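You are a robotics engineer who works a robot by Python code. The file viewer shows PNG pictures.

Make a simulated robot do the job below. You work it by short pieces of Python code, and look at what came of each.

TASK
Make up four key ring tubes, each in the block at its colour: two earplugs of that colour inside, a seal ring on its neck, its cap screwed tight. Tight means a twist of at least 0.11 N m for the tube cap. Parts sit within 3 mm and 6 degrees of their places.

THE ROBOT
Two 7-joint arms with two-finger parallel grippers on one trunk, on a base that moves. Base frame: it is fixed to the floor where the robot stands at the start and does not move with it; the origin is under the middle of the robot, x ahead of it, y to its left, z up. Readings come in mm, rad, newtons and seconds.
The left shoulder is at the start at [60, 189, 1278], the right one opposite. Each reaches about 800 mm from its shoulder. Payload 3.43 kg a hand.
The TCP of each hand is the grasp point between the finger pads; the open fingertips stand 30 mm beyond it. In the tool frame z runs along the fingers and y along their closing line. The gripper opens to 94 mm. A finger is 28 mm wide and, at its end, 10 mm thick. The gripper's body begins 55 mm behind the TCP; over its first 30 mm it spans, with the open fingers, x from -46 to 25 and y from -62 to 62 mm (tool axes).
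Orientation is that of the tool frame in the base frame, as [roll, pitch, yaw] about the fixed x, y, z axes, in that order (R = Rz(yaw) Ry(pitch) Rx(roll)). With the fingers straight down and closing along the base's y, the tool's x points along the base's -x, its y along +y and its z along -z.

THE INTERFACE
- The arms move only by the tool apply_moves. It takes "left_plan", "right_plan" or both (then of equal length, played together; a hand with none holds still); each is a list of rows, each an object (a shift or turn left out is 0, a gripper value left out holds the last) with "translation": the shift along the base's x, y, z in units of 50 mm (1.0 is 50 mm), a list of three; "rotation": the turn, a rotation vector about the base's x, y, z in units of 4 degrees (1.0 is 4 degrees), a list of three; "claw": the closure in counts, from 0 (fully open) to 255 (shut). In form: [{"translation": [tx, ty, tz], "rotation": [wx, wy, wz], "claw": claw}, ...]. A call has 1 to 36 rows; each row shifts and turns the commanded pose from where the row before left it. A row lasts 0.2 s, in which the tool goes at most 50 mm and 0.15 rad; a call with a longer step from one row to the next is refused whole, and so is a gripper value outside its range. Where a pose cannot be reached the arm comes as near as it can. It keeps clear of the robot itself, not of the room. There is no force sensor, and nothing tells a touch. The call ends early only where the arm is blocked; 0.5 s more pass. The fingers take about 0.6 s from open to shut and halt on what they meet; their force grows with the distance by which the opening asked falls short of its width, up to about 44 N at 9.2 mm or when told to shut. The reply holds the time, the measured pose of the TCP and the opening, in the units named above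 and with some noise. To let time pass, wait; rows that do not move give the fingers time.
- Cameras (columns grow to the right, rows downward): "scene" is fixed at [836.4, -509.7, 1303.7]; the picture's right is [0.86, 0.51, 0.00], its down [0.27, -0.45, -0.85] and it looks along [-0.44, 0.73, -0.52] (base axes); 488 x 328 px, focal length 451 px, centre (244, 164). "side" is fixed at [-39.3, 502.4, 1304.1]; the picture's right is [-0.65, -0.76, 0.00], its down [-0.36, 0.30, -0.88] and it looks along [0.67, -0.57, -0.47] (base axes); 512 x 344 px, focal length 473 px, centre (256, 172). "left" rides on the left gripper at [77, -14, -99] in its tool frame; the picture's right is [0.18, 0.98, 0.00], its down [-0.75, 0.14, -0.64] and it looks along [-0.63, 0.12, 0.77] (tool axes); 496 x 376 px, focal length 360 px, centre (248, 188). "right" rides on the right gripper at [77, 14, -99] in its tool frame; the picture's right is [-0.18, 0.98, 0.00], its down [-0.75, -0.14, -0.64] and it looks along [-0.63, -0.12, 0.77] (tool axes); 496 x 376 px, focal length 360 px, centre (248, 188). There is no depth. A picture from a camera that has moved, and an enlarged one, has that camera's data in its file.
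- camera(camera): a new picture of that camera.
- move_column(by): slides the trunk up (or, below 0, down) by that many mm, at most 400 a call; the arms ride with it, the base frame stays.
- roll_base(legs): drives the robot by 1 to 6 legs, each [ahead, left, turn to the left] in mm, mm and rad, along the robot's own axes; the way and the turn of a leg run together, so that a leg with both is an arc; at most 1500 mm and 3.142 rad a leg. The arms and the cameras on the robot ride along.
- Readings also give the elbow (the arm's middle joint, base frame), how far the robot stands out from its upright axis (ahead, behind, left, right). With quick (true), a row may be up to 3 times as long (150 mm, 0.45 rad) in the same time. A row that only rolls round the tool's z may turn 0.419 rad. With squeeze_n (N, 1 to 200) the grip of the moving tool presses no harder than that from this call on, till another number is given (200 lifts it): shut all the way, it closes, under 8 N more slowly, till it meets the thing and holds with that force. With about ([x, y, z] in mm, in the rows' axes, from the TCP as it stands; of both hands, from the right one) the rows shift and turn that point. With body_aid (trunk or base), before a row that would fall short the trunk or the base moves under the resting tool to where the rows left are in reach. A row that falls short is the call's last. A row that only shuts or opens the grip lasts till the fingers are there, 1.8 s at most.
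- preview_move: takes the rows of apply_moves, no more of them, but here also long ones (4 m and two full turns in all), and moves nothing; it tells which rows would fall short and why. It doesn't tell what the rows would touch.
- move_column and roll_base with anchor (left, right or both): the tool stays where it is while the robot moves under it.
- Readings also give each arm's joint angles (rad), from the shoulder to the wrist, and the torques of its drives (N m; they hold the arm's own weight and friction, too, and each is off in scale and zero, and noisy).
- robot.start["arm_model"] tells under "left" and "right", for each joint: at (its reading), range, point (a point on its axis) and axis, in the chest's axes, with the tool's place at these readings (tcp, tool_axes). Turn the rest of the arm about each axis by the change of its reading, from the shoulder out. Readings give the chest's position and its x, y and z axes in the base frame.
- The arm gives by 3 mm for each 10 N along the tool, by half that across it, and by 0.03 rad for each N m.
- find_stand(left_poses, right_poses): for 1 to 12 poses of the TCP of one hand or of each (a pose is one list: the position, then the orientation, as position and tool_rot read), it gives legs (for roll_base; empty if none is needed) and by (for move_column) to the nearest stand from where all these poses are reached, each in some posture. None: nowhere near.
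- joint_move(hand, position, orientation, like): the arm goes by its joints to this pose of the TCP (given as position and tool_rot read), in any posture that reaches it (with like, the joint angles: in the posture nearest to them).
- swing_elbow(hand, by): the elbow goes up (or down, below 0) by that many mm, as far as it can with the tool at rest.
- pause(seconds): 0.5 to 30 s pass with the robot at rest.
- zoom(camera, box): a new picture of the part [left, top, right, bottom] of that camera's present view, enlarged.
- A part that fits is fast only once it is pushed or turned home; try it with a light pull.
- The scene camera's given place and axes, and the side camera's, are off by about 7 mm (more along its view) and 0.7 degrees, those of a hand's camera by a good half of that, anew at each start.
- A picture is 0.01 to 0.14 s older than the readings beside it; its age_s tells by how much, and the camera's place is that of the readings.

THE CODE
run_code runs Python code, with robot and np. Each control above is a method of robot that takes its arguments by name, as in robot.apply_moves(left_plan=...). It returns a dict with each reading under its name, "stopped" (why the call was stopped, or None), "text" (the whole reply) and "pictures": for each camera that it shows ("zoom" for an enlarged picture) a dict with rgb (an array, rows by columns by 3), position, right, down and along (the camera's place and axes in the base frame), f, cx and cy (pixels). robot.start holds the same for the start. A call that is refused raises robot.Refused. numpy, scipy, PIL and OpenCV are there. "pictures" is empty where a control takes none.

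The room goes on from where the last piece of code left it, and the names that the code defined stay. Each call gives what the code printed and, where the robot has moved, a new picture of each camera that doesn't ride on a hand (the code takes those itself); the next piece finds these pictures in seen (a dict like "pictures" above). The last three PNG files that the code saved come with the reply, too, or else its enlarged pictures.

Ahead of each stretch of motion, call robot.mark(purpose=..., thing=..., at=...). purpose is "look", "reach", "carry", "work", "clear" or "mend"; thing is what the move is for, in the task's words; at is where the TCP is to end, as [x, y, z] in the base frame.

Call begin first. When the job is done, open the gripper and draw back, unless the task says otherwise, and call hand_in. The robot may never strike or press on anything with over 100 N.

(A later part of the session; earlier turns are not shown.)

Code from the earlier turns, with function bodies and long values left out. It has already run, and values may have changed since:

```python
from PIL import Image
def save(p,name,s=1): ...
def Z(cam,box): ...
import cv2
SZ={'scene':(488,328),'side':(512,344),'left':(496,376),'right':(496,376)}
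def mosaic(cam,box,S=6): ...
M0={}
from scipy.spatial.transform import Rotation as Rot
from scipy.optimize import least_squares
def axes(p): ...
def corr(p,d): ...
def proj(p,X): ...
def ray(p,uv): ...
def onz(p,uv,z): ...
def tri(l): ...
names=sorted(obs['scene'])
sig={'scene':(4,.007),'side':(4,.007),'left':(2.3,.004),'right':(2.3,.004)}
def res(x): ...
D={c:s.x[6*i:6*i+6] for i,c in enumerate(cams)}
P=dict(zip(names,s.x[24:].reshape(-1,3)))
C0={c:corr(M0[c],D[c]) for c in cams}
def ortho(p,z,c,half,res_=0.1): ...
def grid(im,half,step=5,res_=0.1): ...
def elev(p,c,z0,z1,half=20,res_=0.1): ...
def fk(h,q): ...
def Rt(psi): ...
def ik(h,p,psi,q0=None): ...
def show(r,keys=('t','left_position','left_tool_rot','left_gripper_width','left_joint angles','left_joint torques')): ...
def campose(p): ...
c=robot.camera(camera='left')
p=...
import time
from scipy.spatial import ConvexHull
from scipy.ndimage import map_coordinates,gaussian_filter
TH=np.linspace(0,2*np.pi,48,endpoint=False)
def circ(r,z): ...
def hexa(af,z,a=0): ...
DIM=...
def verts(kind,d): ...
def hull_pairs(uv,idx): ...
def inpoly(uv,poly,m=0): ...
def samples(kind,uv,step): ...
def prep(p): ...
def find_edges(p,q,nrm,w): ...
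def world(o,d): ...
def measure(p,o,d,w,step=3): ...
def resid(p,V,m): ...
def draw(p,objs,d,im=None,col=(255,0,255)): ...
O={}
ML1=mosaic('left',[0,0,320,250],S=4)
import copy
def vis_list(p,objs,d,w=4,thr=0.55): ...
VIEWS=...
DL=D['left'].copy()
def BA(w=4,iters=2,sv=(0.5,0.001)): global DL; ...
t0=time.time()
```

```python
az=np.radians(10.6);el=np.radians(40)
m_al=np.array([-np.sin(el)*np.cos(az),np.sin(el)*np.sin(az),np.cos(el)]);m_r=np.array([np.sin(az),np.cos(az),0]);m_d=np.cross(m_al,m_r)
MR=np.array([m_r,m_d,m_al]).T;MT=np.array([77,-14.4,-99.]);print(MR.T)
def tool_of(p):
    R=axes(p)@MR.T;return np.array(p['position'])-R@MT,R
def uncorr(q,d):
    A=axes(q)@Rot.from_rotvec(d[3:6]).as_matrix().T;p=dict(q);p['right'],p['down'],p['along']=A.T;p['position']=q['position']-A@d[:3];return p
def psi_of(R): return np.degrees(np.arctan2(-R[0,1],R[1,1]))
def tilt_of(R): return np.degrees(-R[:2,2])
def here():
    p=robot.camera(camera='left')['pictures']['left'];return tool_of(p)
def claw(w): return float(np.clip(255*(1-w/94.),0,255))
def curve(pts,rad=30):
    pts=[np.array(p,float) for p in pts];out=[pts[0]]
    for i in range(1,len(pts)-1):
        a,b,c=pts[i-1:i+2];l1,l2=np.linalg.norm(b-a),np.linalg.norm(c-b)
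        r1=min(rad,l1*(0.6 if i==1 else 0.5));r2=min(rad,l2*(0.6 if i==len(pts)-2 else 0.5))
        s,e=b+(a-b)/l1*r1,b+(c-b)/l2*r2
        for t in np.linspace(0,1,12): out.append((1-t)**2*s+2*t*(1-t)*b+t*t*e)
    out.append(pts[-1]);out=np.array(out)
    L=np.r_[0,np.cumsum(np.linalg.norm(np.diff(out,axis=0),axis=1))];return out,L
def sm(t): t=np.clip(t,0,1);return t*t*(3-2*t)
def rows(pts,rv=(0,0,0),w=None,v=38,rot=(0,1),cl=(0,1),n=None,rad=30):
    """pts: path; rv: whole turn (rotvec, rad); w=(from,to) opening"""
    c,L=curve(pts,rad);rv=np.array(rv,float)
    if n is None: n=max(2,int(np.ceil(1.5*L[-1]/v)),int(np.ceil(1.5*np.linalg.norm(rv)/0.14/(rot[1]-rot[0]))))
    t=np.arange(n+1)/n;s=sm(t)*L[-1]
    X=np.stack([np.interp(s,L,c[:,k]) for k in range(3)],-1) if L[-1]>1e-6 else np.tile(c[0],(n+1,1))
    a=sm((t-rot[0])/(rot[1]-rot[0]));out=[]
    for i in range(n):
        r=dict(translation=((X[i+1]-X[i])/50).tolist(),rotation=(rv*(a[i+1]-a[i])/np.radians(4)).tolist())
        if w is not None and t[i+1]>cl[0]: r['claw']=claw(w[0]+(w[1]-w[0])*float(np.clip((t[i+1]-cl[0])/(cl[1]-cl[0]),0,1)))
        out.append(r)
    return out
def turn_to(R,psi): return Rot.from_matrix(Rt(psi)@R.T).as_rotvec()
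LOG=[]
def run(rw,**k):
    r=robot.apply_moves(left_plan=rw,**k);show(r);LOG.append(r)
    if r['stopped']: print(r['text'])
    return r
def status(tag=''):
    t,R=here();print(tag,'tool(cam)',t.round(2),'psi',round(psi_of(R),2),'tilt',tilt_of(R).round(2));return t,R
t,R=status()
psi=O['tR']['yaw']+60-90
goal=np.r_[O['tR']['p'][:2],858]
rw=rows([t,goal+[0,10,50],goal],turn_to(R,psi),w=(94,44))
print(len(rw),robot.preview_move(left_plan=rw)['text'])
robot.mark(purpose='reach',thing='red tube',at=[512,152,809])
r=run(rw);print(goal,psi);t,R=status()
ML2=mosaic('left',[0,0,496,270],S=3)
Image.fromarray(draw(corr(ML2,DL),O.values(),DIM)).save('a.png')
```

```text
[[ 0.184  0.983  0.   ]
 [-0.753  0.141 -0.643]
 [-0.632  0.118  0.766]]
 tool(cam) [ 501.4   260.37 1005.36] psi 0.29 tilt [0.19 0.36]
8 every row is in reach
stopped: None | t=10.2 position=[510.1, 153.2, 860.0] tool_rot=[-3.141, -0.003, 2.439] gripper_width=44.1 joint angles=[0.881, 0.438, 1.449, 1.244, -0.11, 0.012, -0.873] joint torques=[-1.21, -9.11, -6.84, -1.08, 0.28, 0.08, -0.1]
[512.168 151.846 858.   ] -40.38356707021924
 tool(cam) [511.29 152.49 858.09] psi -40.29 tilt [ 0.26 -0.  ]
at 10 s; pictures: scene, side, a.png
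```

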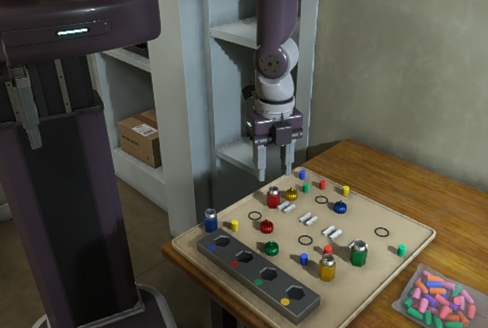

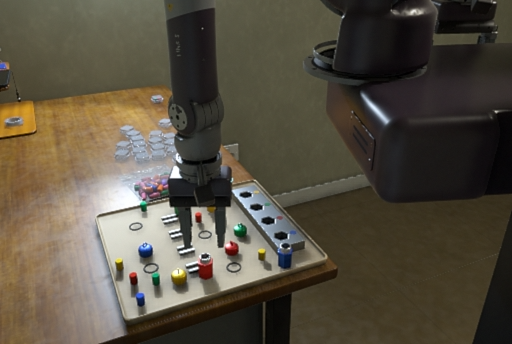

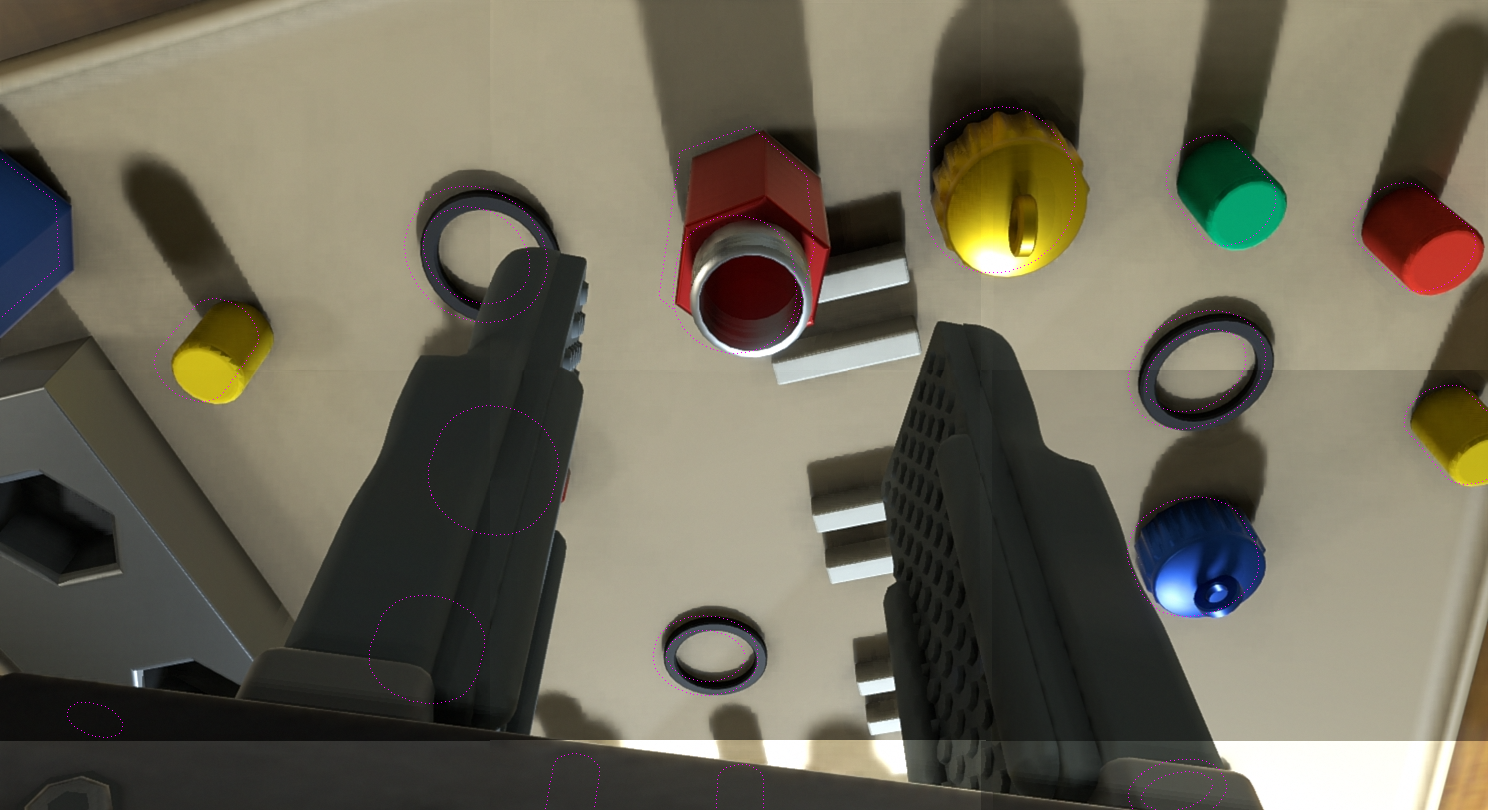

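```python
def coarse(p,o,d,W=25):
    g=prep(p);uv=proj(p,world(o,d));i,j,a=samples(o['kind'],uv,4)
    q=uv[i]*(1-a[:,None])+uv[j]*a[:,None];t=uv[j]-uv[i];t/=np.linalg.norm(t,axis=1,keepdims=True);n=np.stack([t[:,1],-t[:,0]],-1)
    if 'gx' not in p:
        gg=gaussian_filter(g,(1,1,0));p['gy'],p['gx']=np.gradient(gg,axis=(0,1))
    H,Wd=g.shape[:2];ox,oy=np.meshgrid(np.arange(-W,W+1),np.arange(-W,W+1));ox=ox.ravel();oy=oy.ravel()
    x=q[:,0].astype(int)[None]+ox[:,None];y=q[:,1].astype(int)[None]+oy[:,None]
    ins=(x>=0)&(x<Wd)&(y>=0)&(y<H);x=np.clip(x,0,Wd-1);y=np.clip(y,0,H-1)
    s=np.linalg.norm(p['gx'][y,x]*n[None,:,0:1]+p['gy'][y,x]*n[None,:,1:2],axis=-1)
    sc=(np.clip(s,0,8)*ins).mean(1)/8;k=np.argmax(sc);return np.array([ox[k],oy[k]],float),sc[k]
def pnp(p,d0,use,W=25,sg=(2.,0.004),verb=True):
    prep(p);q=corr(p,d0);H,Wd=p['rgb'].shape[:2];cs_=[]
    for n in use:
        if (O[n]['p']-q['position'])@q['along']<30: continue
        c=proj(q,O[n]['p'])
        if not(-20<c[0]<Wd+20 and -20<c[1]<H+20): continue
        off,sc=coarse(q,O[n],DIM,W)
        p['gx'],p['gy']=q['gx'],q['gy']
        if sc>0.55: cs_.append((n,c+off,sc))
    pr=lambda d:np.r_[(d-d0)[:3]/sg[0],(d-d0)[3:]/sg[1]]
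    def f(d):
        q=corr(p,d);e=np.concatenate([proj(q,O[n]['p'])-c for n,c,_ in cs_])/1.5
        return np.r_[e,pr(d)]
    s=least_squares(f,d0,x_scale=[1,1,1,.003,.003,.003],loss='soft_l1');s=least_squares(f,s.x,x_scale=[1,1,1,.003,.003,.003],loss='cauchy',f_scale=2);d=s.x
    good=[n for n,c,_ in cs_ if np.linalg.norm(proj(corr(p,d),O[n]['p'])-c)<5]
    for w in (5,3):
        ms=vis_list(corr(p,d),{n:O[n] for n in good},DIM,w);Vs={n:world(O[n],DIM) for n in ms}
        def f(d):
            q=corr(p,d);r=[]
            for n,m in ms.items():
                e=resid(q,Vs[n],m);r.append(np.sign(e)*np.sqrt(np.log1p((e/1.0)**2))/(4 if n[0]=='k' else 2))
            return np.r_[np.concatenate(r),pr(d)]
        d=least_squares(f,d,x_scale=[1,1,1,.003,.003,.003]).x
    if verb: print('pnp',good,'d',d[:3].round(2),np.degrees(d[3:]).round(2))
    return d,good
d2,good=pnp(ML2,DL,list(O))
t2,R2=tool_of(uncorr(corr(ML2,d2),DL));print(t2,psi_of(R2),tilt_of(R2))
DS=VIEWS[0]['d'];DD=VIEWS[1]['d']
def look(cam,X,S=6):
    p0=robot.start['pictures'][cam];d=VIEWS[0 if cam=='scene' else 1]['d'];c=proj(corr(p0,d),X);W,H=SZ[cam];w,h=W/S,H/S
    x0=float(np.clip(c[0]-w/2,0,W-w));y0=float(np.clip(c[1]-h/2,0,H-h))
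    return corr(Z(cam,[x0,y0,x0+w,y0+h]),d)
def up(p,s=2):
    q=dict(p);q['rgb']=cv2.resize(p['rgb'],None,fx=s,fy=s,interpolation=cv2.INTER_CUBIC)
    for k in('f','cx','cy'): q[k]=p[k]*s
    for k in('g','gx','gy'): q.pop(k,None)
    return q
def fing(im,p,t,R,w,col=(255,0,255)):
    for s in(-1,1):
        for z in (30,):
            B=np.array([[14,s*w/2,z],[-14,s*w/2,z],[-14,s*(w/2+10),z],[14,s*(w/2+10),z]])@R.T+t
            uv=proj(p,B)-0.5;cv2.polylines(im,[np.round(uv*16).astype(np.int32)],True,col,1,cv2.LINE_AA,4)
    return im
FS=look('scene',t2-[0,0,25]);FD=look('side',t2-[0,0,25])
for p,nm in((FS,'a.png'),(FD,'b.png')):
    q=up(p);Image.fromarray(fing(q['rgb'].copy(),q,t2,R2,44.1)).save(nm)
q=corr(ML2,d2);Image.fromarray(fing(draw(q,[O[n] for n in good],DIM),q,t2,R2,44.1)).save('c.png')
```

```text
pnp ['pG1', 'pR1', 'pY1', 'pY2', 'r1', 'r2', 'r3', 'tR', 'kB', 'kY'] d [-1.11 -0.4  -0.35] [-0.45  0.01 -0.14]
[508.91  150.656 858.955] -40.20353967534741 [ 0.163 -0.052]
at 10 s; pictures: a.png, b.png, c.png
```

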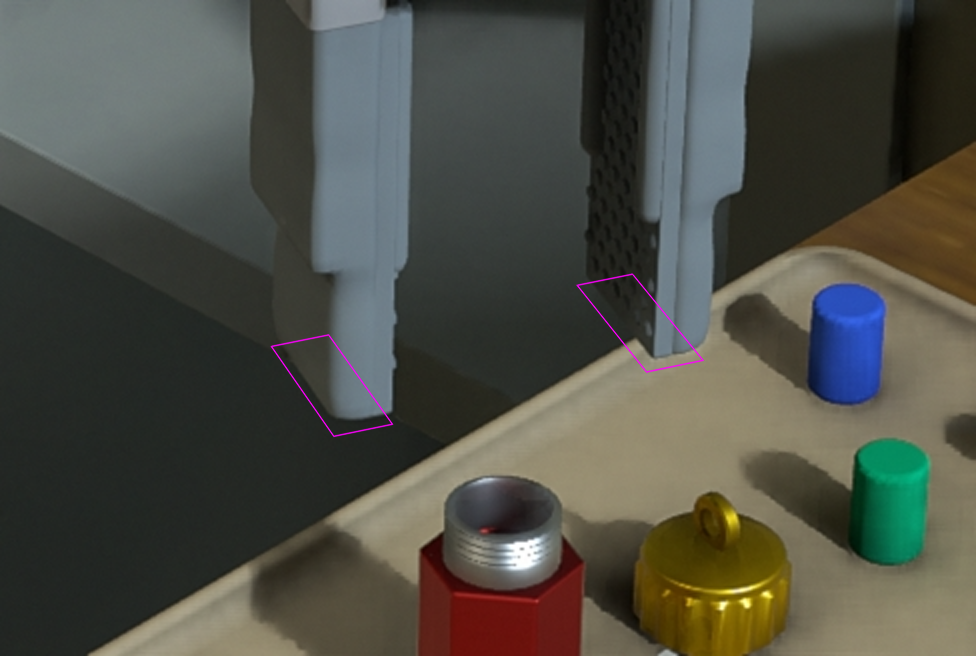

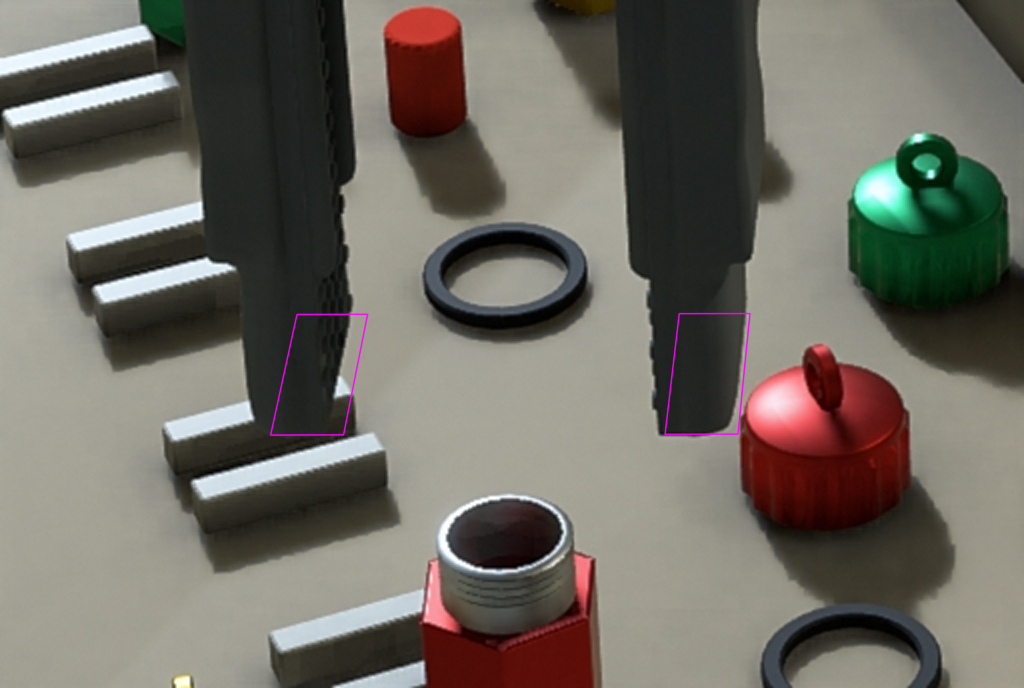

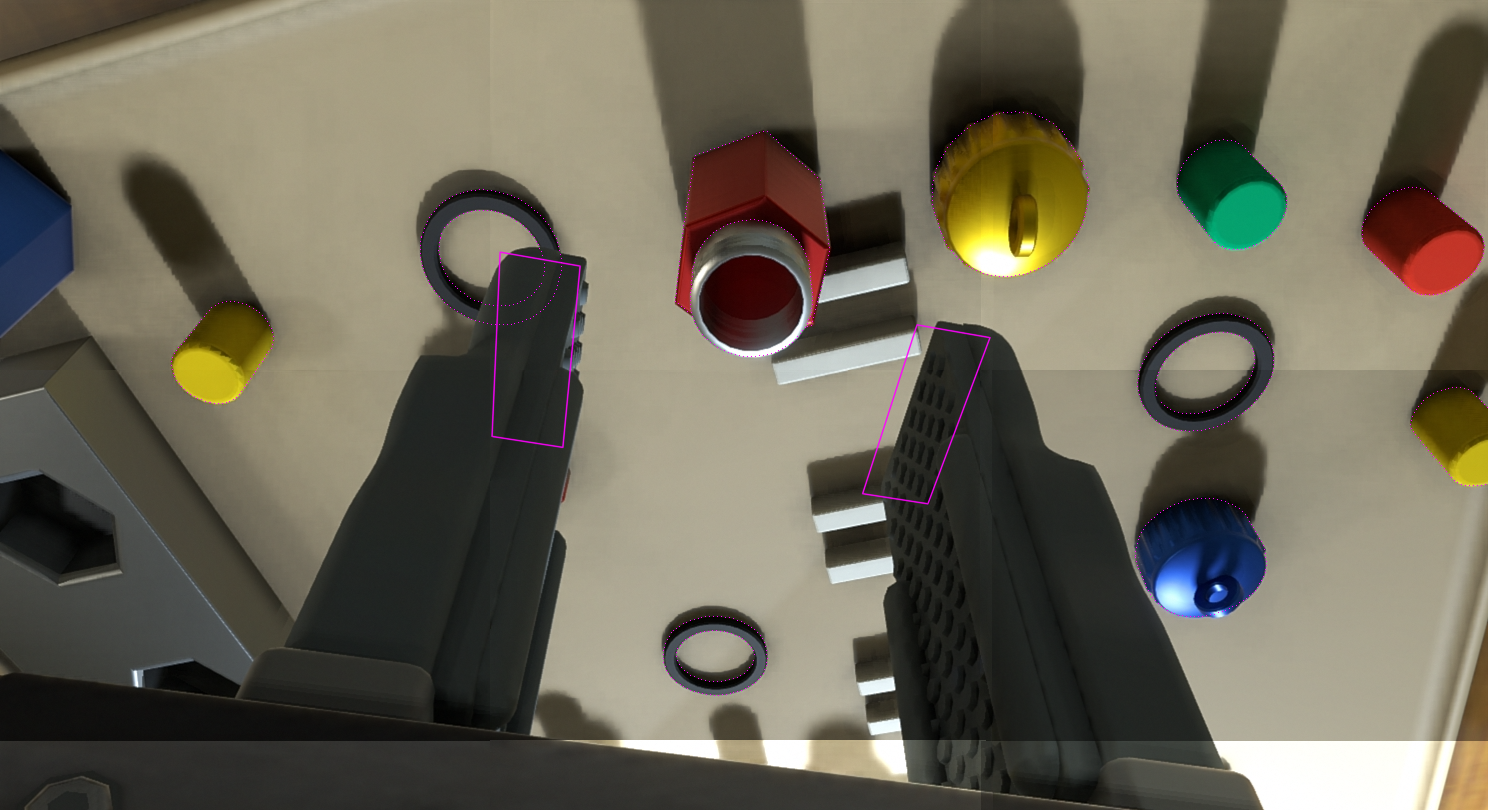

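```python
def crop(p,c,half,s):
    x0,y0=int(c[0]-half),int(c[1]-half);q=dict(p)
    M=np.array([[1/s,0,x0+0.5/s-0.5],[0,1/s,y0+0.5/s-0.5]])
    q['rgb']=cv2.warpAffine(p['rgb'],M,(int(2*half*s),int(2*half*s)),flags=cv2.INTER_CUBIC|cv2.WARP_INVERSE_MAP)
    q['f']=p['f']*s;q['cx']=(p['cx']-x0)*s;q['cy']=(p['cy']-y0)*s
    for k in('g','gx','gy'): q.pop(k,None)
    return q
def gam(im,g=0.6): return (255*(im/255.)**g).astype(np.uint8)
HF=corr(mosaic('left',[150,70,340,190],S=6),d2)
CR=[crop(FS,(170,180),50,5),crop(FS,(322,150),50,5),crop(HF,(200,120),100,2.5),crop(FD,(150,180),50,5),crop(FD,(345,180),50,5),crop(HF,(950,390),250,1)]
im=np.vstack([np.hstack([gam(c['rgb']) for c in CR[:3]]),np.hstack([gam(c['rgb']) for c in CR[3:]])])
Image.fromarray(im).save('a.png')
```

```text
at 10 s; pictures: a.png
```

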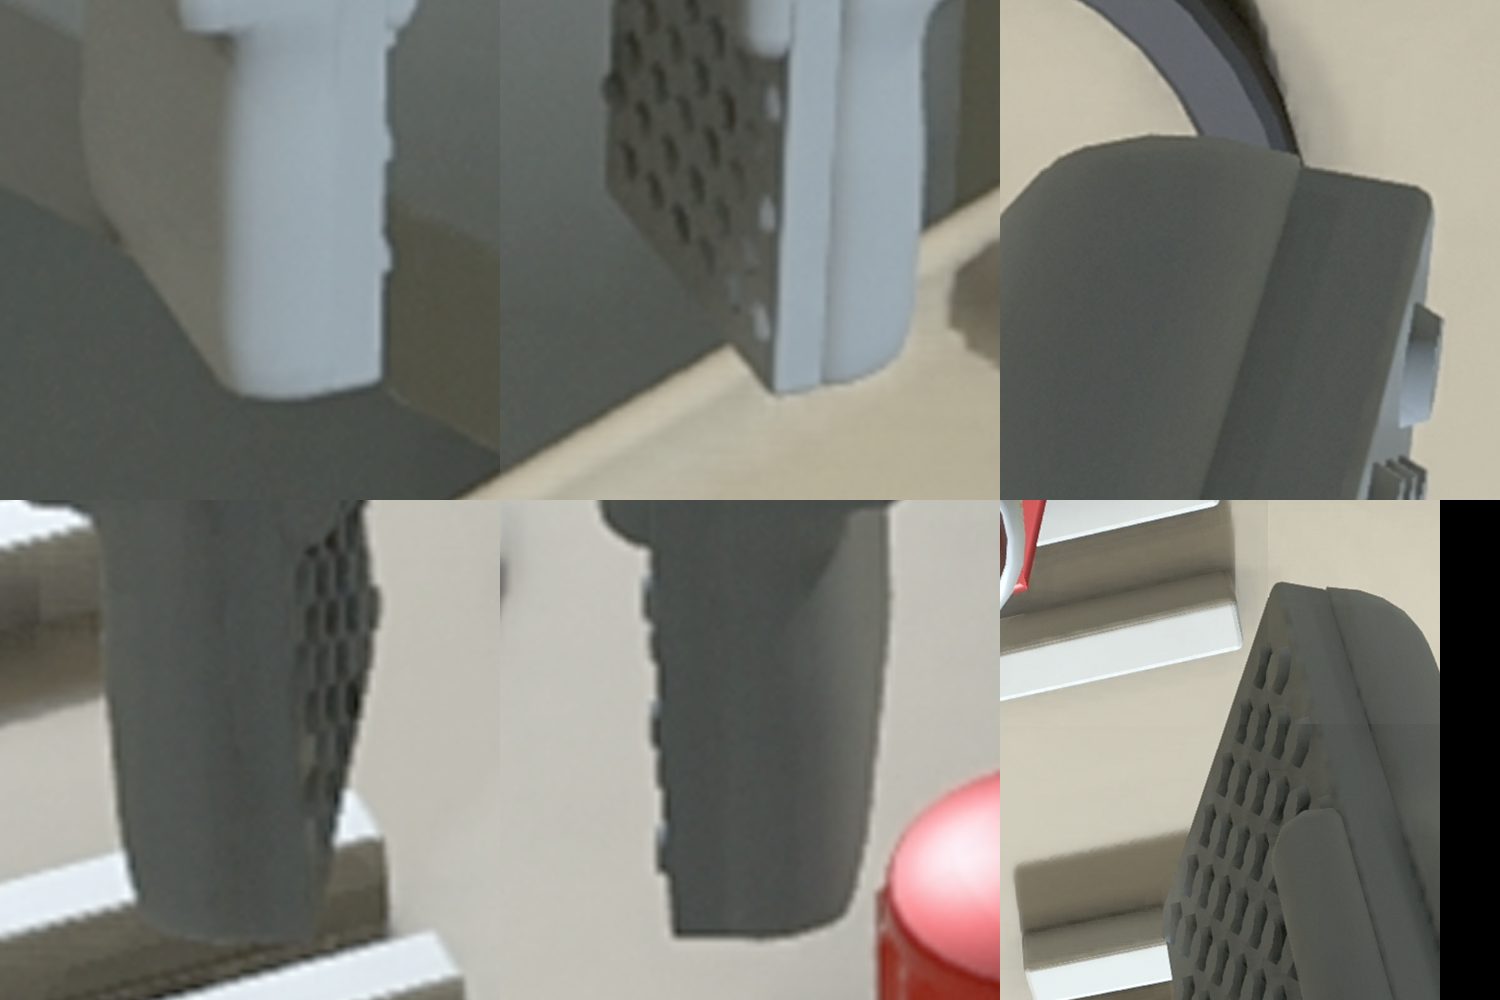

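```python
fo=[(0,-1,-1,(381,386),2.),(1,-1,1,(275,393),2.),(1,1,1,(107,187),4.),(2,1,-1,(435,190),5.),(3,1,1,(314,436),4.),(4,1,-1,(173,437),2.),(5,1,1,(275,81),2.),(5,-1,1,(166,437),3.)]
def f(x):
    R=Rot.from_rotvec(x[3:6]).as_matrix()@R2;r=[]
    for k,sx,sy,uv,sg in fo: r+=list((proj(CR[k],x[:3]+R@[sx*x[6],sy*x[7],30])-uv)/sg)
    return np.r_[r,x[3:6]/0.004]
s=least_squares(f,np.r_[t2,0,0,0,14,22]);print(s.x[:3],np.degrees(s.x[3:6]),s.x[6:],s.fun.round(1))
print('in tool',R2.T@(s.x[:3]-t2))
# hand-eye: true camera pose in the true tool frame
Rtrue=Rot.from_rotvec(s.x[3:6]).as_matrix()@R2;q=corr(ML2,d2)
HE_t=Rtrue.T@(q['position']-s.x[:3]);HE_R=Rtrue.T@axes(q)
DLn=np.r_[MR.T@(HE_t-MT),Rot.from_matrix(MR.T@HE_R).as_rotvec()];print(HE_t,DLn[:3],np.degrees(DLn[3:]),psi_of(Rtrue),tilt_of(Rtrue))
```

```text
[508.511 152.61  860.158] [ 0.123 -0.316 -0.052] [14.145 22.79 ] [ 0.9 -1.6  1.8  1.3 -0.8 -2.  -1.4  0.5  0.1  0.1 -0.2  0.8  0.2  0.9 -2.2 -2.8  0.5 -1.4 -0.2]
in tool [ 1.569  1.234 -1.2  ]
[ 74.777 -13.15  -97.317] [0.82  0.768 2.841] [-0.17  -0.285 -0.342] -40.25540803640536 [-0.154 -0.175]
at 10 s; pictures: none, as the robot has not moved
```

```python
VIEWS.append(dict(cam='left',p=ML2,d=d2.copy(),use=good))
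dS_old,dD_old=VIEWS[0]['d'].copy(),VIEWS[1]['d'].copy()
BA(3,2,sv=(1.5,0.0015))
old=[dS_old,dS_old,d2,dD_old,dD_old,d2];new=[VIEWS[0]['d']]*2+[VIEWS[-1]['d']]+[VIEWS[1]['d']]*2+[VIEWS[-1]['d']]
CR2=[corr(uncorr(c,a),b) for c,a,b in zip(CR,old,new)]
q=corr(ML2,VIEWS[-1]['d']);t2,R2=tool_of(uncorr(q,DL))
def f(x):
    R=Rot.from_rotvec(x[3:6]).as_matrix()@R2;r=[]
    for k,sx,sy,uv,sg in fo: r+=list((proj(CR2[k],x[:3]+R@[sx*x[6],sy*x[7],30])-uv)/sg)
    return np.r_[r,x[3:6]/0.001]
s=least_squares(f,np.r_[t2,0,0,0,14,22]);print(s.x[:3],np.degrees(s.x[3:6]),s.x[6:],s.fun.round(1))
HE_t=R2.T@(q['position']-s.x[:3]);HE_R=R2.T@axes(q);print(HE_t,psi_of(R2),tilt_of(R2))
for n in O: print(n,O[n]['p'].round(2),round(O[n].get('yaw',0),1),end='; ')
```

```text
cost 251.9079418212991 9837 DL [0.618 0.421 1.129] [-0.419 -0.055 -0.095]
scene [-0.853  1.053 -3.062] [0.07  0.325 0.816]
side [ 0.217 -2.136  3.748] [ 0.077 -0.197  0.074]
right [-0.141 -0.017 -0.492] [0.366 0.477 0.141]
left [1.74  0.997 1.256] [-0.439 -0.138 -0.099]
left [1.01 0.27 2.15] [-0.427 -0.028 -0.1  ]
left [-0.633  0.176  0.463] [-0.45  -0.008 -0.099]
{'z0': 757.75, 'pr': 6.61, 'ph': 18.29, 'ro': 13.4, 'ri': 10.31, 'rh': 2.05, 'dr': 6.49, 'bz': 777.21, 'af': 23.61, 'th': 31.4, 'nr': 9.77, 'nh': 40.77, 'cr': 12.58, 'ch': 12.89, 'cr2': 13.22}
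[509.73  152.617 859.915] [ 0.026 -0.048 -0.012] [14.189 22.819] [ 0.7 -1.9  1.7  2.4 -1.  -1.9 -1.7  0.6 -0.2  0.4 -0.6 -0.4  0.6  0.  -2.  -3.2  0.5 -0.8 -0.2]
[ 75.151 -13.915 -96.978] -40.25888928915885 [ 0.22  -0.017]
dB [488.2  -33.47 777.21] 0; dG [596.05 -63.34 777.21] 0; dR [542.09 -48.39 777.21] 0; dY [649.98 -78.29 777.21] 0; pB1 [523.46 272.03 757.75] 0; pB2 [634.14  29.23 757.75] 0; pG1 [550.79 228.63 757.75] 0; pG2 [771.93 133.   757.75] 0; pR1 [576.78 256.96 757.75] 0; pR2 [661.22  67.69 757.75] 0; pY1 [626.89 258.77 757.75] 0; pY2 [484.86  48.02 757.75] 0; r1 [497.83 102.6  757.75] 0; r2 [591.5  216.53 757.75] 0; r3 [613.05  85.02 757.75] 0; r4 [727.48 175.62 757.75] 0; tB [445.82  27.25 757.75] -19.6; tR [513.25 151.74 757.75] -9.8; tG [712.56  77.7  757.75] -19.8; tY [678.61  19.46 757.75] -14.8; kB [635.82 202.3  757.75] 0; kR [537.16  77.15 757.75] 0; kG [572.34  28.69 757.75] 0; kY [532.91 194.3  757.75] 0;
at 10 s; pictures: none, as the robot has not moved
```

```python
FREE=list(O)   # landmarks that still lie where mapped
def locate(verb=True,use=None,S=3):
    global LP,LQ,LT,LR
    LP=mosaic('left',[0,0,496,250],S=S)
    d,g=pnp(LP,DL,use or FREE,verb=False,W=int(9*S))
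    LQ=corr(LP,d);LR=axes(LQ)@HE_R.T;LT=LQ['position']-LR@HE_t
    tg,Rg=tool_of(LP)
    if verb: print('tool',LT.round(2),'psi',round(psi_of(LR),2),'tilt',tilt_of(LR).round(2),'| given-vis',(tg-LT).round(1),round(psi_of(Rg)-psi_of(LR),2),(tilt_of(Rg)-tilt_of(LR)).round(2),len(g),g)
    return LT.copy(),LR.copy()
t,R=locate()
goal=np.r_[O['tR']['p'][:2],808.8];psi=O['tR']['yaw']-30
r=run(rows([t,np.r_[goal[:2],838],goal],turn_to(R,psi),v=22))
print('goal',goal,psi);t,R=locate()
Image.fromarray(draw(LQ,[O[n] for n in FREE],DIM)).save('a.png')
```

```text
tool [509.72 152.61 859.92] psi -40.26 tilt [ 0.22 -0.02] | given-vis [ 1.6 -0.1 -1.8] -0.04 [0.05 0.02] 10 ['pG1', 'pR1', 'pY1', 'pY2', 'r1', 'r2', 'r3', 'tR', 'kB', 'kY']
stopped: None | t=11.5 position=[513.9, 152.5, 809.7] tool_rot=[3.139, 0.007, 2.448] gripper_width=44.1 joint angles=[0.876, 0.716, 1.339, 1.15, -0.075, -0.07, -0.895] joint torques=[-1.13, -9.85, -5.53, -0.57, 0.23, 0.0, -0.03]
goal [513.254 151.742 808.8  ] -39.78331132898863
tool [513.7  151.35 809.52] psi -39.76 tilt [-0.35  0.23] | given-vis [ 0.4  0.4 -1.1] 0.01 [ 0.05 -0.01] 6 ['pG1', 'pY2', 'r2', 'tR', 'kB', 'kY']
at 11 s; pictures: scene, side, a.png
```

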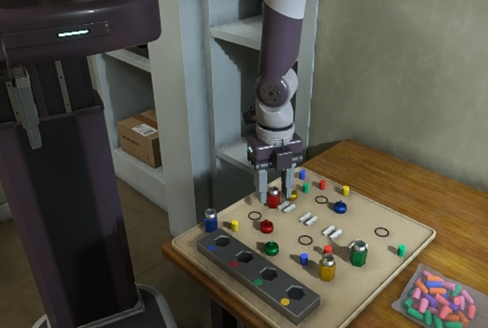

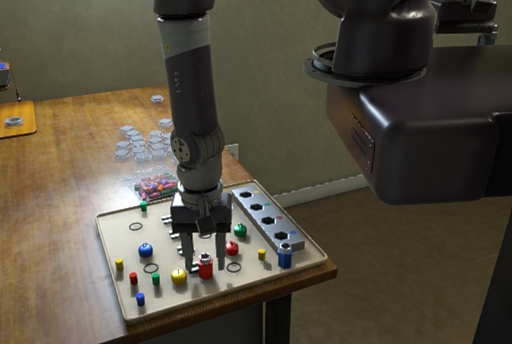

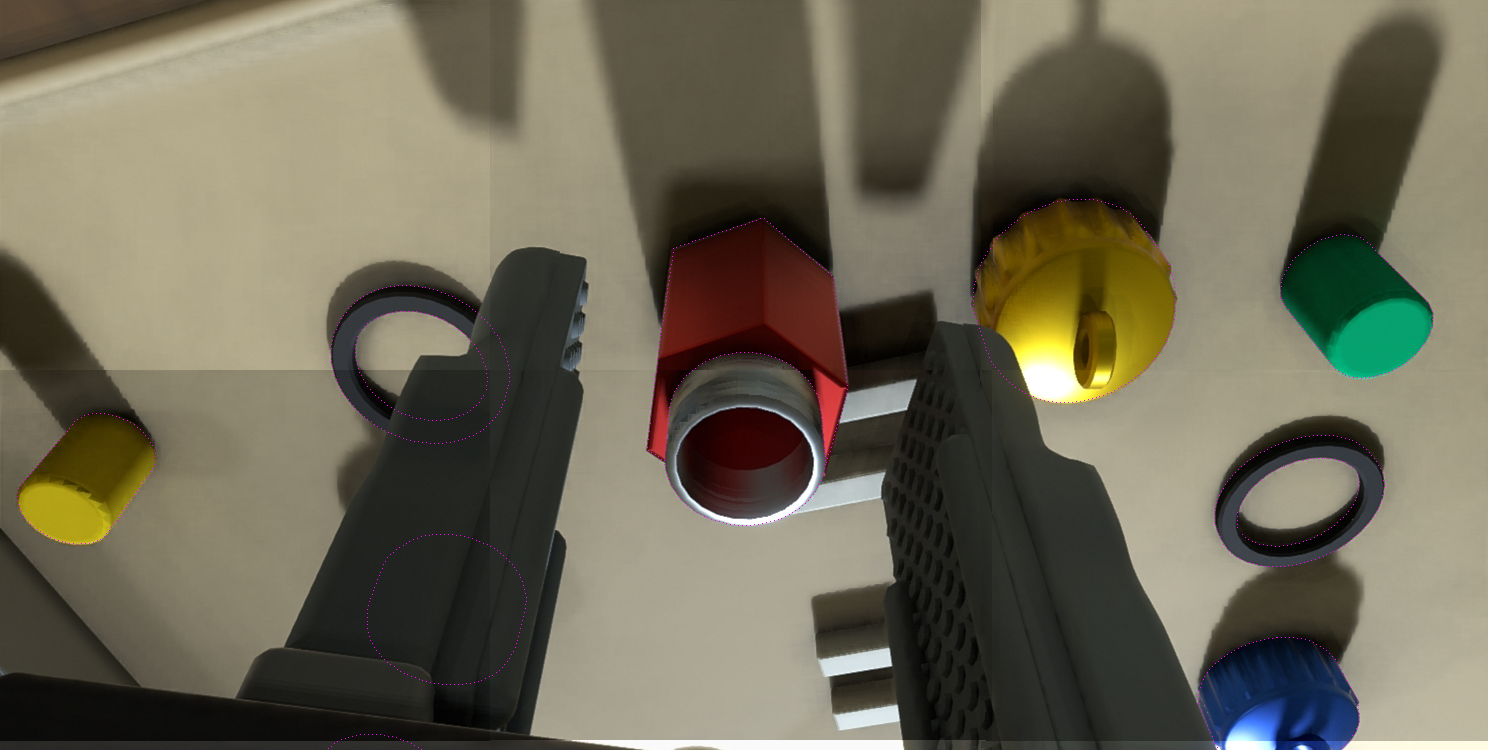

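```python
u=O['dY']['p']-O['dB']['p'];u/=np.linalg.norm(u);v=np.array([-u[1],u[0],0]);BYAW=np.degrees(np.arctan2(u[1],u[0]));PSI=BYAW-30
PK={n:O['d'+n]['p']+24.9*v for n in 'BRGY'};print(PK,BYAW)
def fit_obj(o,views,tilt=True,W=14,fixz=False,sg=3.,verb=True):
    o=copy.deepcopy(o);o.setdefault('tilt',np.zeros(2));o.setdefault('yaw',0.)
    cs_=[]
    for p in views:
        prep(p);off,sc=coarse(p,o,DIM,W);cs_.append((p,proj(p,o['p'])+off,sc))
    p0=o['p'].copy()
    s=least_squares(lambda X:np.r_[np.concatenate([(proj(p,X)-c)*(sc>0.4) for p,c,sc in cs_])/1.5,(X-p0)/[sg,sg,0.01 if fixz else sg]],p0,loss='soft_l1');o['p']=s.x
    y0=o['yaw'];tl0=np.array(o['tilt'])
    for w in(5,3,2.5):
        ms=[measure(p,o,DIM,w) for p in views]
        def mk(x): return dict(kind=o['kind'],p=x[:3],yaw=x[3],tilt=x[4:6])
        def f(x):
            V=world(mk(x),DIM);r=[]
            for p,m in zip(views,ms):
                e=resid(p,V,m);r.append(np.sign(e)*np.sqrt(np.log1p((e/0.8)**2))/1.5)
            return np.r_[np.concatenate(r),(x[:3]-p0)/[sg,sg,0.01 if fixz else sg],(x[3]-y0)/(5 if o['kind']=='tube' else .01),(x[4:6]-tl0)/(0.05 if tilt else 1e-4)]
        x=least_squares(f,np.r_[o['p'],o['yaw'],o['tilt']],x_scale=[1,1,1,1,.02,.02]).x;o=mk(x)
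    if verb: print(o['kind'],o['p'].round(2),'yaw',round(o['yaw'],1),'tilt',np.degrees(o['tilt']).round(1),'scores',[round(c[2],2) for c in cs_],'med',[round(float(np.median(np.abs(resid(p,world(o,DIM),m)))),2) for p,m in zip(views,ms)])
    return o
def panel(views,objs,X,half=32,px=500,name='a.png',extra=None):
    ims=[]
    for p in views:
        dist=(np.array(X)-p['position'])@p['along'];h=half*p['f']/dist;q=crop(p,proj(p,X),h,px/(2*h));q['rgb']=cv2.resize(gam(q['rgb'],0.8),(px,px))
        im=draw(q,objs,DIM)
        if extra: extra(im,q)
        ims.append(im)
    im=np.hstack(ims)
    if name: Image.fromarray(im).save(name)
    return im
def grip(n):
    return run([dict(claw=255)],squeeze_n=n)
r=grip(18)
t,R=locate()
HOLD=copy.deepcopy(O['tR']);FREE.remove('tR')
HOLD=fit_obj(HOLD,[LQ,look('scene',HOLD['p']+[0,0,20]),look('side',HOLD['p']+[0,0,20])])
INH=R.T@(HOLD['p']-t);print('in hand',INH)
goal=PK['R']+[0,0,7]-Rt(PSI)@INH
robot.mark(purpose='carry',thing='red tube',at=(goal-[0,0,22]).tolist())
r=run(rows([t,np.r_[t[:2],860],np.r_[goal[:2],866],goal],turn_to(R,PSI),rot=(.15,.9)))
print('goal',goal)
def see_held(yaw=0,tilt=True,c=20):
    global HOLD,VS
    t,R=locate();X=t+R@INH;o=dict(kind=HOLD['kind'],p=X,yaw=yaw)
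    VS=[LQ,look('scene',X+[0,0,c]),look('side',X+[0,0,c])]
    HOLD=fit_obj(o,VS,tilt=tilt);print('in hand',(R.T@(HOLD['p']-t)).round(2));return t,R
t,R=see_held(BYAW);print('pocket',PK['R'])
panel(VS,[HOLD],HOLD['p']+[0,0,15]);Image.fromarray(draw(LQ,[O[n] for n in FREE],DIM)).save('b.png')
```

```text
{'B': array([494.843,  -9.473, 777.212]), 'R': array([548.74 , -24.398, 777.212]), 'G': array([602.696, -39.346, 777.212]), 'Y': array([656.626, -54.29 , 777.212])} -15.483886082227183
stopped: None | t=12.9 position=[513.9, 152.3, 809.4] tool_rot=[3.137, 0.007, 2.445] gripper_width=23.5 joint angles=[0.874, 0.71, 1.351, 1.138, -0.04, -0.066, -0.927] joint torques=[-1.8, -10.14, -5.67, -0.73, 0.27, 0.19, -0.05]
tool [513.37 151.28 809.35] psi -39.77 tilt [-0.5   0.12] | given-vis [-0.2 -0.4 -1.3] -0.09 [ 0.1 -0.2] 7 ['pG1', 'pY2', 'r1', 'r2', 'tR', 'kB', 'kY']
tube [513.54 151.85 757.95] yaw -10.3 tilt [ 0.3 -0.6] scores [np.float64(0.75), np.float64(0.74), np.float64(0.76)] med [0.48, 0.33, 0.58]
in hand [ 0.649  0.34  51.398]
stopped: None | t=15.3 position=[549.9, -24.0, 834.1] tool_rot=[-3.139, -0.009, 2.345] gripper_width=23.5 joint angles=[0.223, 0.934, 0.757, 1.52, 0.03, -0.061, -0.447] joint torques=[-1.71, -12.53, -7.03, -1.02, 0.3, 0.2, -0.11]
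goal [548.952 -25.099 835.61 ]
tool [549.55 -24.06 835.23] psi -45.56 tilt [ 0.56 -0.24] | given-vis [ 0.6 -0.1 -1.6] -0.04 [-0.12 -0.06] 4 ['dG', 'pB2', 'tY', 'kG']
tube [548.71 -23.17 783.76] yaw -16.4 tilt [0.7 0.7] scores [np.float64(0.68), np.float64(0.69), np.float64(0.89)] med [0.37, 0.55, 0.42]
in hand [ 0.71  0.23 51.49]
pocket [548.74  -24.398 777.212]
at 15 s; pictures: scene, side, a.png, b.png
```

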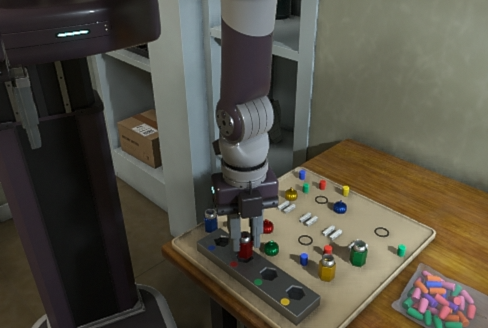

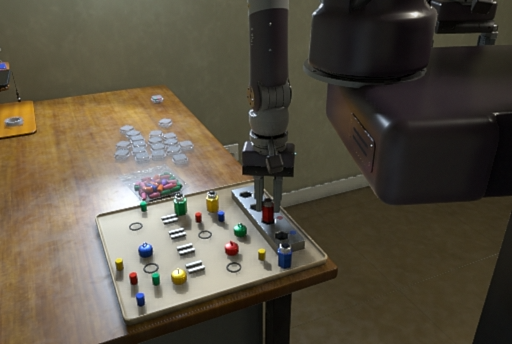

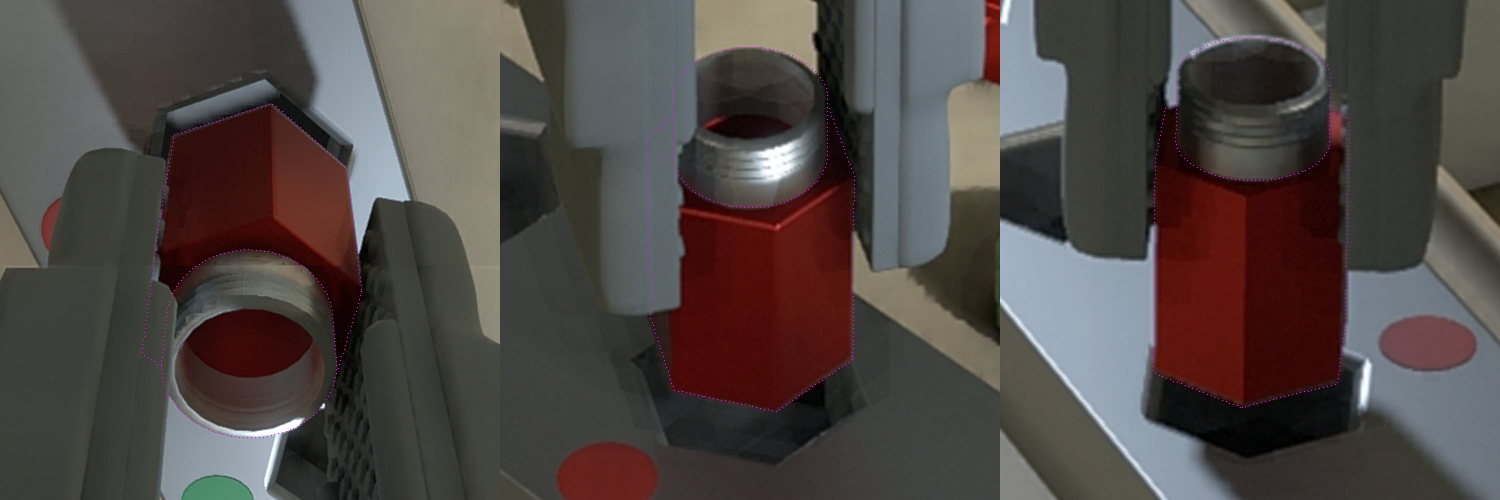

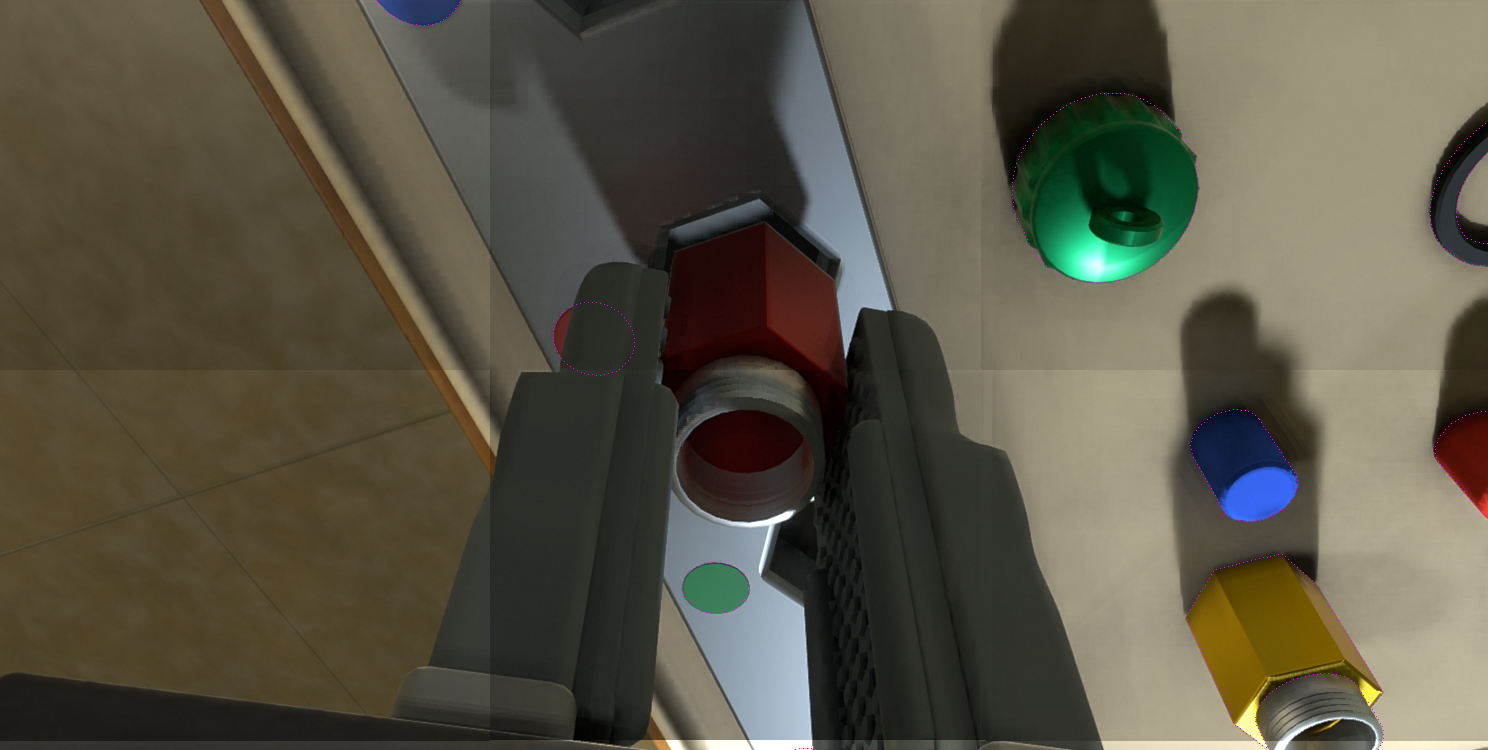

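```python
def turn_half(R,psi,g=0.5):
    rv=turn_to(R,psi);dz=np.radians((psi-psi_of(R)+180)%360-180)
    Rz=Rot.from_euler('z',dz).as_matrix();e=Rot.from_matrix(Rt(psi)@(Rz@R).T).as_rotvec()
    return Rot.from_matrix(Rot.from_rotvec(g*e).as_matrix()@Rz@Rot.from_rotvec([0,0,0]).as_matrix()).as_rotvec() if False else np.r_[0,0,dz]+g*Rot.from_euler('z',-dz/2).apply(e)
def lower(dxy,dz,rv,n=6,lead=0.25):
    # the correction is done early in the descent
    a=np.zeros(3);b=np.r_[dxy,dz*lead];c=np.r_[dxy,dz]
    return rows([a,b,c],rv,n=n,rot=(0,0.45),rad=3)
rv=turn_half(R,PSI+0.5)
dxy=PK['R'][:2]-HOLD['p'][:2]-np.cross(rv,HOLD['p']-t)[:2]
print(dxy,np.degrees(rv))
r=run(lower(dxy,762.4-HOLD['p'][2],rv,n=7,lead=0.15))
t,R=see_held(BYAW,c=25);panel(VS,[HOLD],HOLD['p']+[0,0,25]);
```

```text
[-0.217 -1.108] [-0.119 -0.28   0.579]
stopped: None | t=16.9 position=[550.3, -26.1, 815.0] tool_rot=[3.136, -0.001, 2.356] gripper_width=23.5 joint angles=[0.216, 1.002, 0.757, 1.466, 0.052, -0.087, -0.454] joint torques=[-2.06, -10.86, -6.07, -1.13, 0.2, 0.03, -0.03]
tool [549.01 -25.39 815.07] psi -45.04 tilt [-0.15 -0.2 ] | given-vis [ 1.6 -0.8 -0.1] -0.01 [-0.01 -0.  ] 3 ['dG', 'pB2', 'kG']
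tube [547.85 -23.86 763.69] yaw -15.1 tilt [1.7 1.4] scores [np.float64(0.55), np.float64(0.5), np.float64(0.68)] med [0.41, 0.4, 0.53]
in hand [ 1.87  0.04 51.39]
at 17 s; pictures: scene, side, a.png
```

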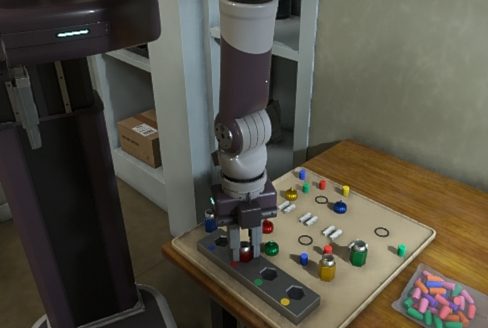

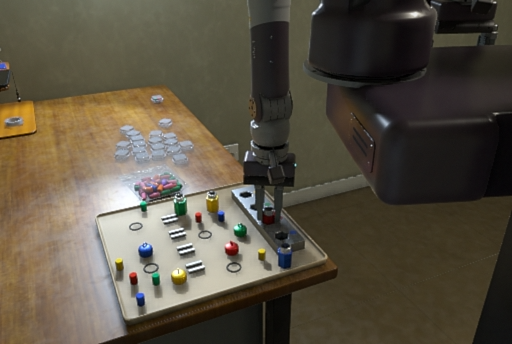

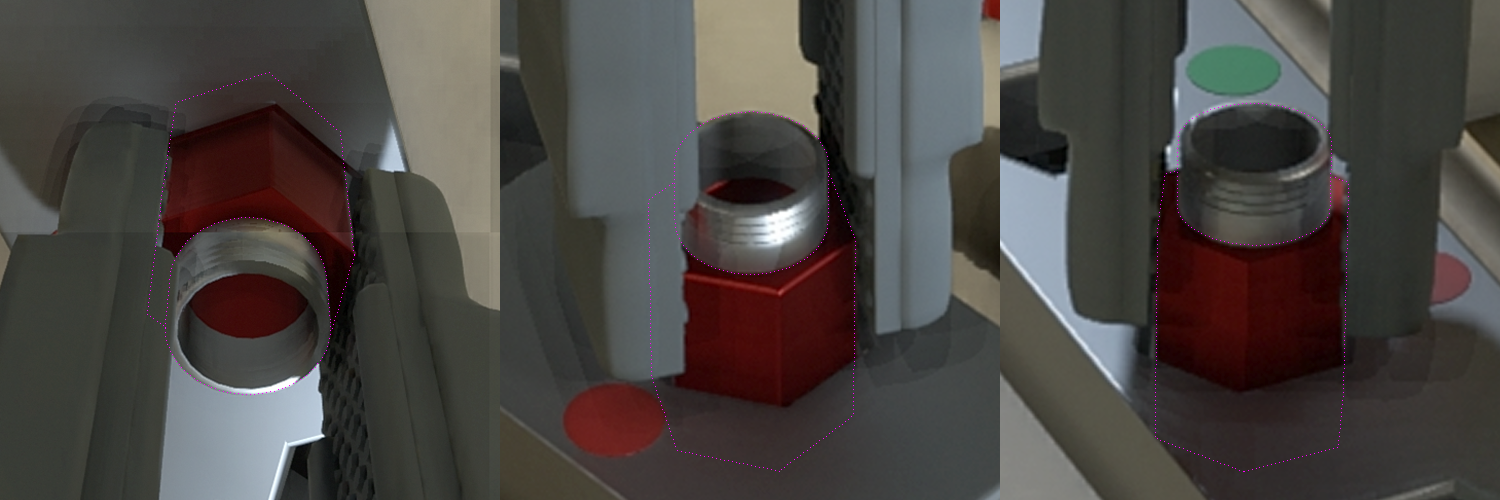

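```python
W_now=23.5
def release(w,thing):
    global W_now
    robot.mark(purpose='clear',thing=thing,at=LT.round(1).tolist())
    r=run([dict(claw=claw(w))]);W_now=w;return r
def travel(t,goal,zup,zdn=None,hop=0):
    zdn=zup if zdn is None else zdn
    return [t,np.r_[t[:2],zup],np.r_[goal[:2],zdn],goal]
def reach(name,thing,psi,tipz,w,zup,zdn=None,v=42,xy=None):
    global W_now
    t,R=LT,LR
    goal=np.r_[O[name]['p'][:2] if xy is None else xy,tipz+30]
    rw=rows(travel(t,goal,zup,zdn),turn_half(R,psi),w=None if abs(w-W_now)<.1 else (W_now,w),rot=(.2,.8),cl=(.3,.6),v=v,rad=25)
    pv=robot.preview_move(left_plan=rw)['text']
    if 'every row is in reach' not in pv: print(pv);raise RuntimeError('reach')
    robot.mark(purpose='reach',thing=thing,at=goal.round(1).tolist())
    r=run(rw);W_now=w;t,R=locate();e=R.T@(goal-t);print('error in tool axes',e.round(2),'psi err',round(psi-psi_of(R),2));return e
release(40,'red tube')
e=reach('tB','blue tube',O['tB']['yaw']-30,778.3,40,866,862)
def seat(n,yaw=None):
    o=dict(kind='tube',p=np.r_[PK[n][:2],762.7],yaw=BYAW);vs=[look('scene',o['p']+[0,0,28]),look('side',o['p']+[0,0,28])]
    o=fit_obj(o,vs,tilt=False,W=8);print('off pocket',(o['p']-PK[n]).round(2));return o,vs
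o,vs=seat('R');panel(vs+[LQ],[o,O['tB']],o['p']+[0,0,25]);Image.fromarray(draw(LQ,[O[n] for n in FREE],DIM)).save('b.png')
```

```text
stopped: None | t=17.5 position=[550.1, -27.2, 814.7] tool_rot=[3.138, -0.002, 2.355] gripper_width=40.6 joint angles=[0.216, 1.005, 0.757, 1.461, 0.045, -0.086, -0.445] joint torques=[-0.79, -12.94, -6.02, -0.24, 0.23, 0.06, -0.04]
stopped: None | t=19.5 position=[446.7, 26.0, 806.1] tool_rot=[-3.141, -0.002, 2.276] gripper_width=40.6 joint angles=[0.271, 0.979, 0.998, 1.599, -0.002, -0.435, -0.532] joint torques=[-1.83, -10.34, -4.15, 1.33, 0.32, 0.19, -0.03]
tool [445.71  25.89 806.15] psi -49.48 tilt [0.02 0.  ] | given-vis [-0.3 -0.5 -0.2] -0.08 [ 0.14 -0.08] 4 ['dB', 'r1', 'tB', 'kR']
error in tool axes [ 0.96  0.97 -2.15] psi err -0.07
tube [548.23 -24.   762.98] yaw -14.3 tilt [-0.  0.] scores [np.float64(0.72), np.float64(0.17)] med [0.24, 0.44]
off pocket [ -0.51   0.4  -14.24]
at 20 s; pictures: scene, side, a.png, b.png
```

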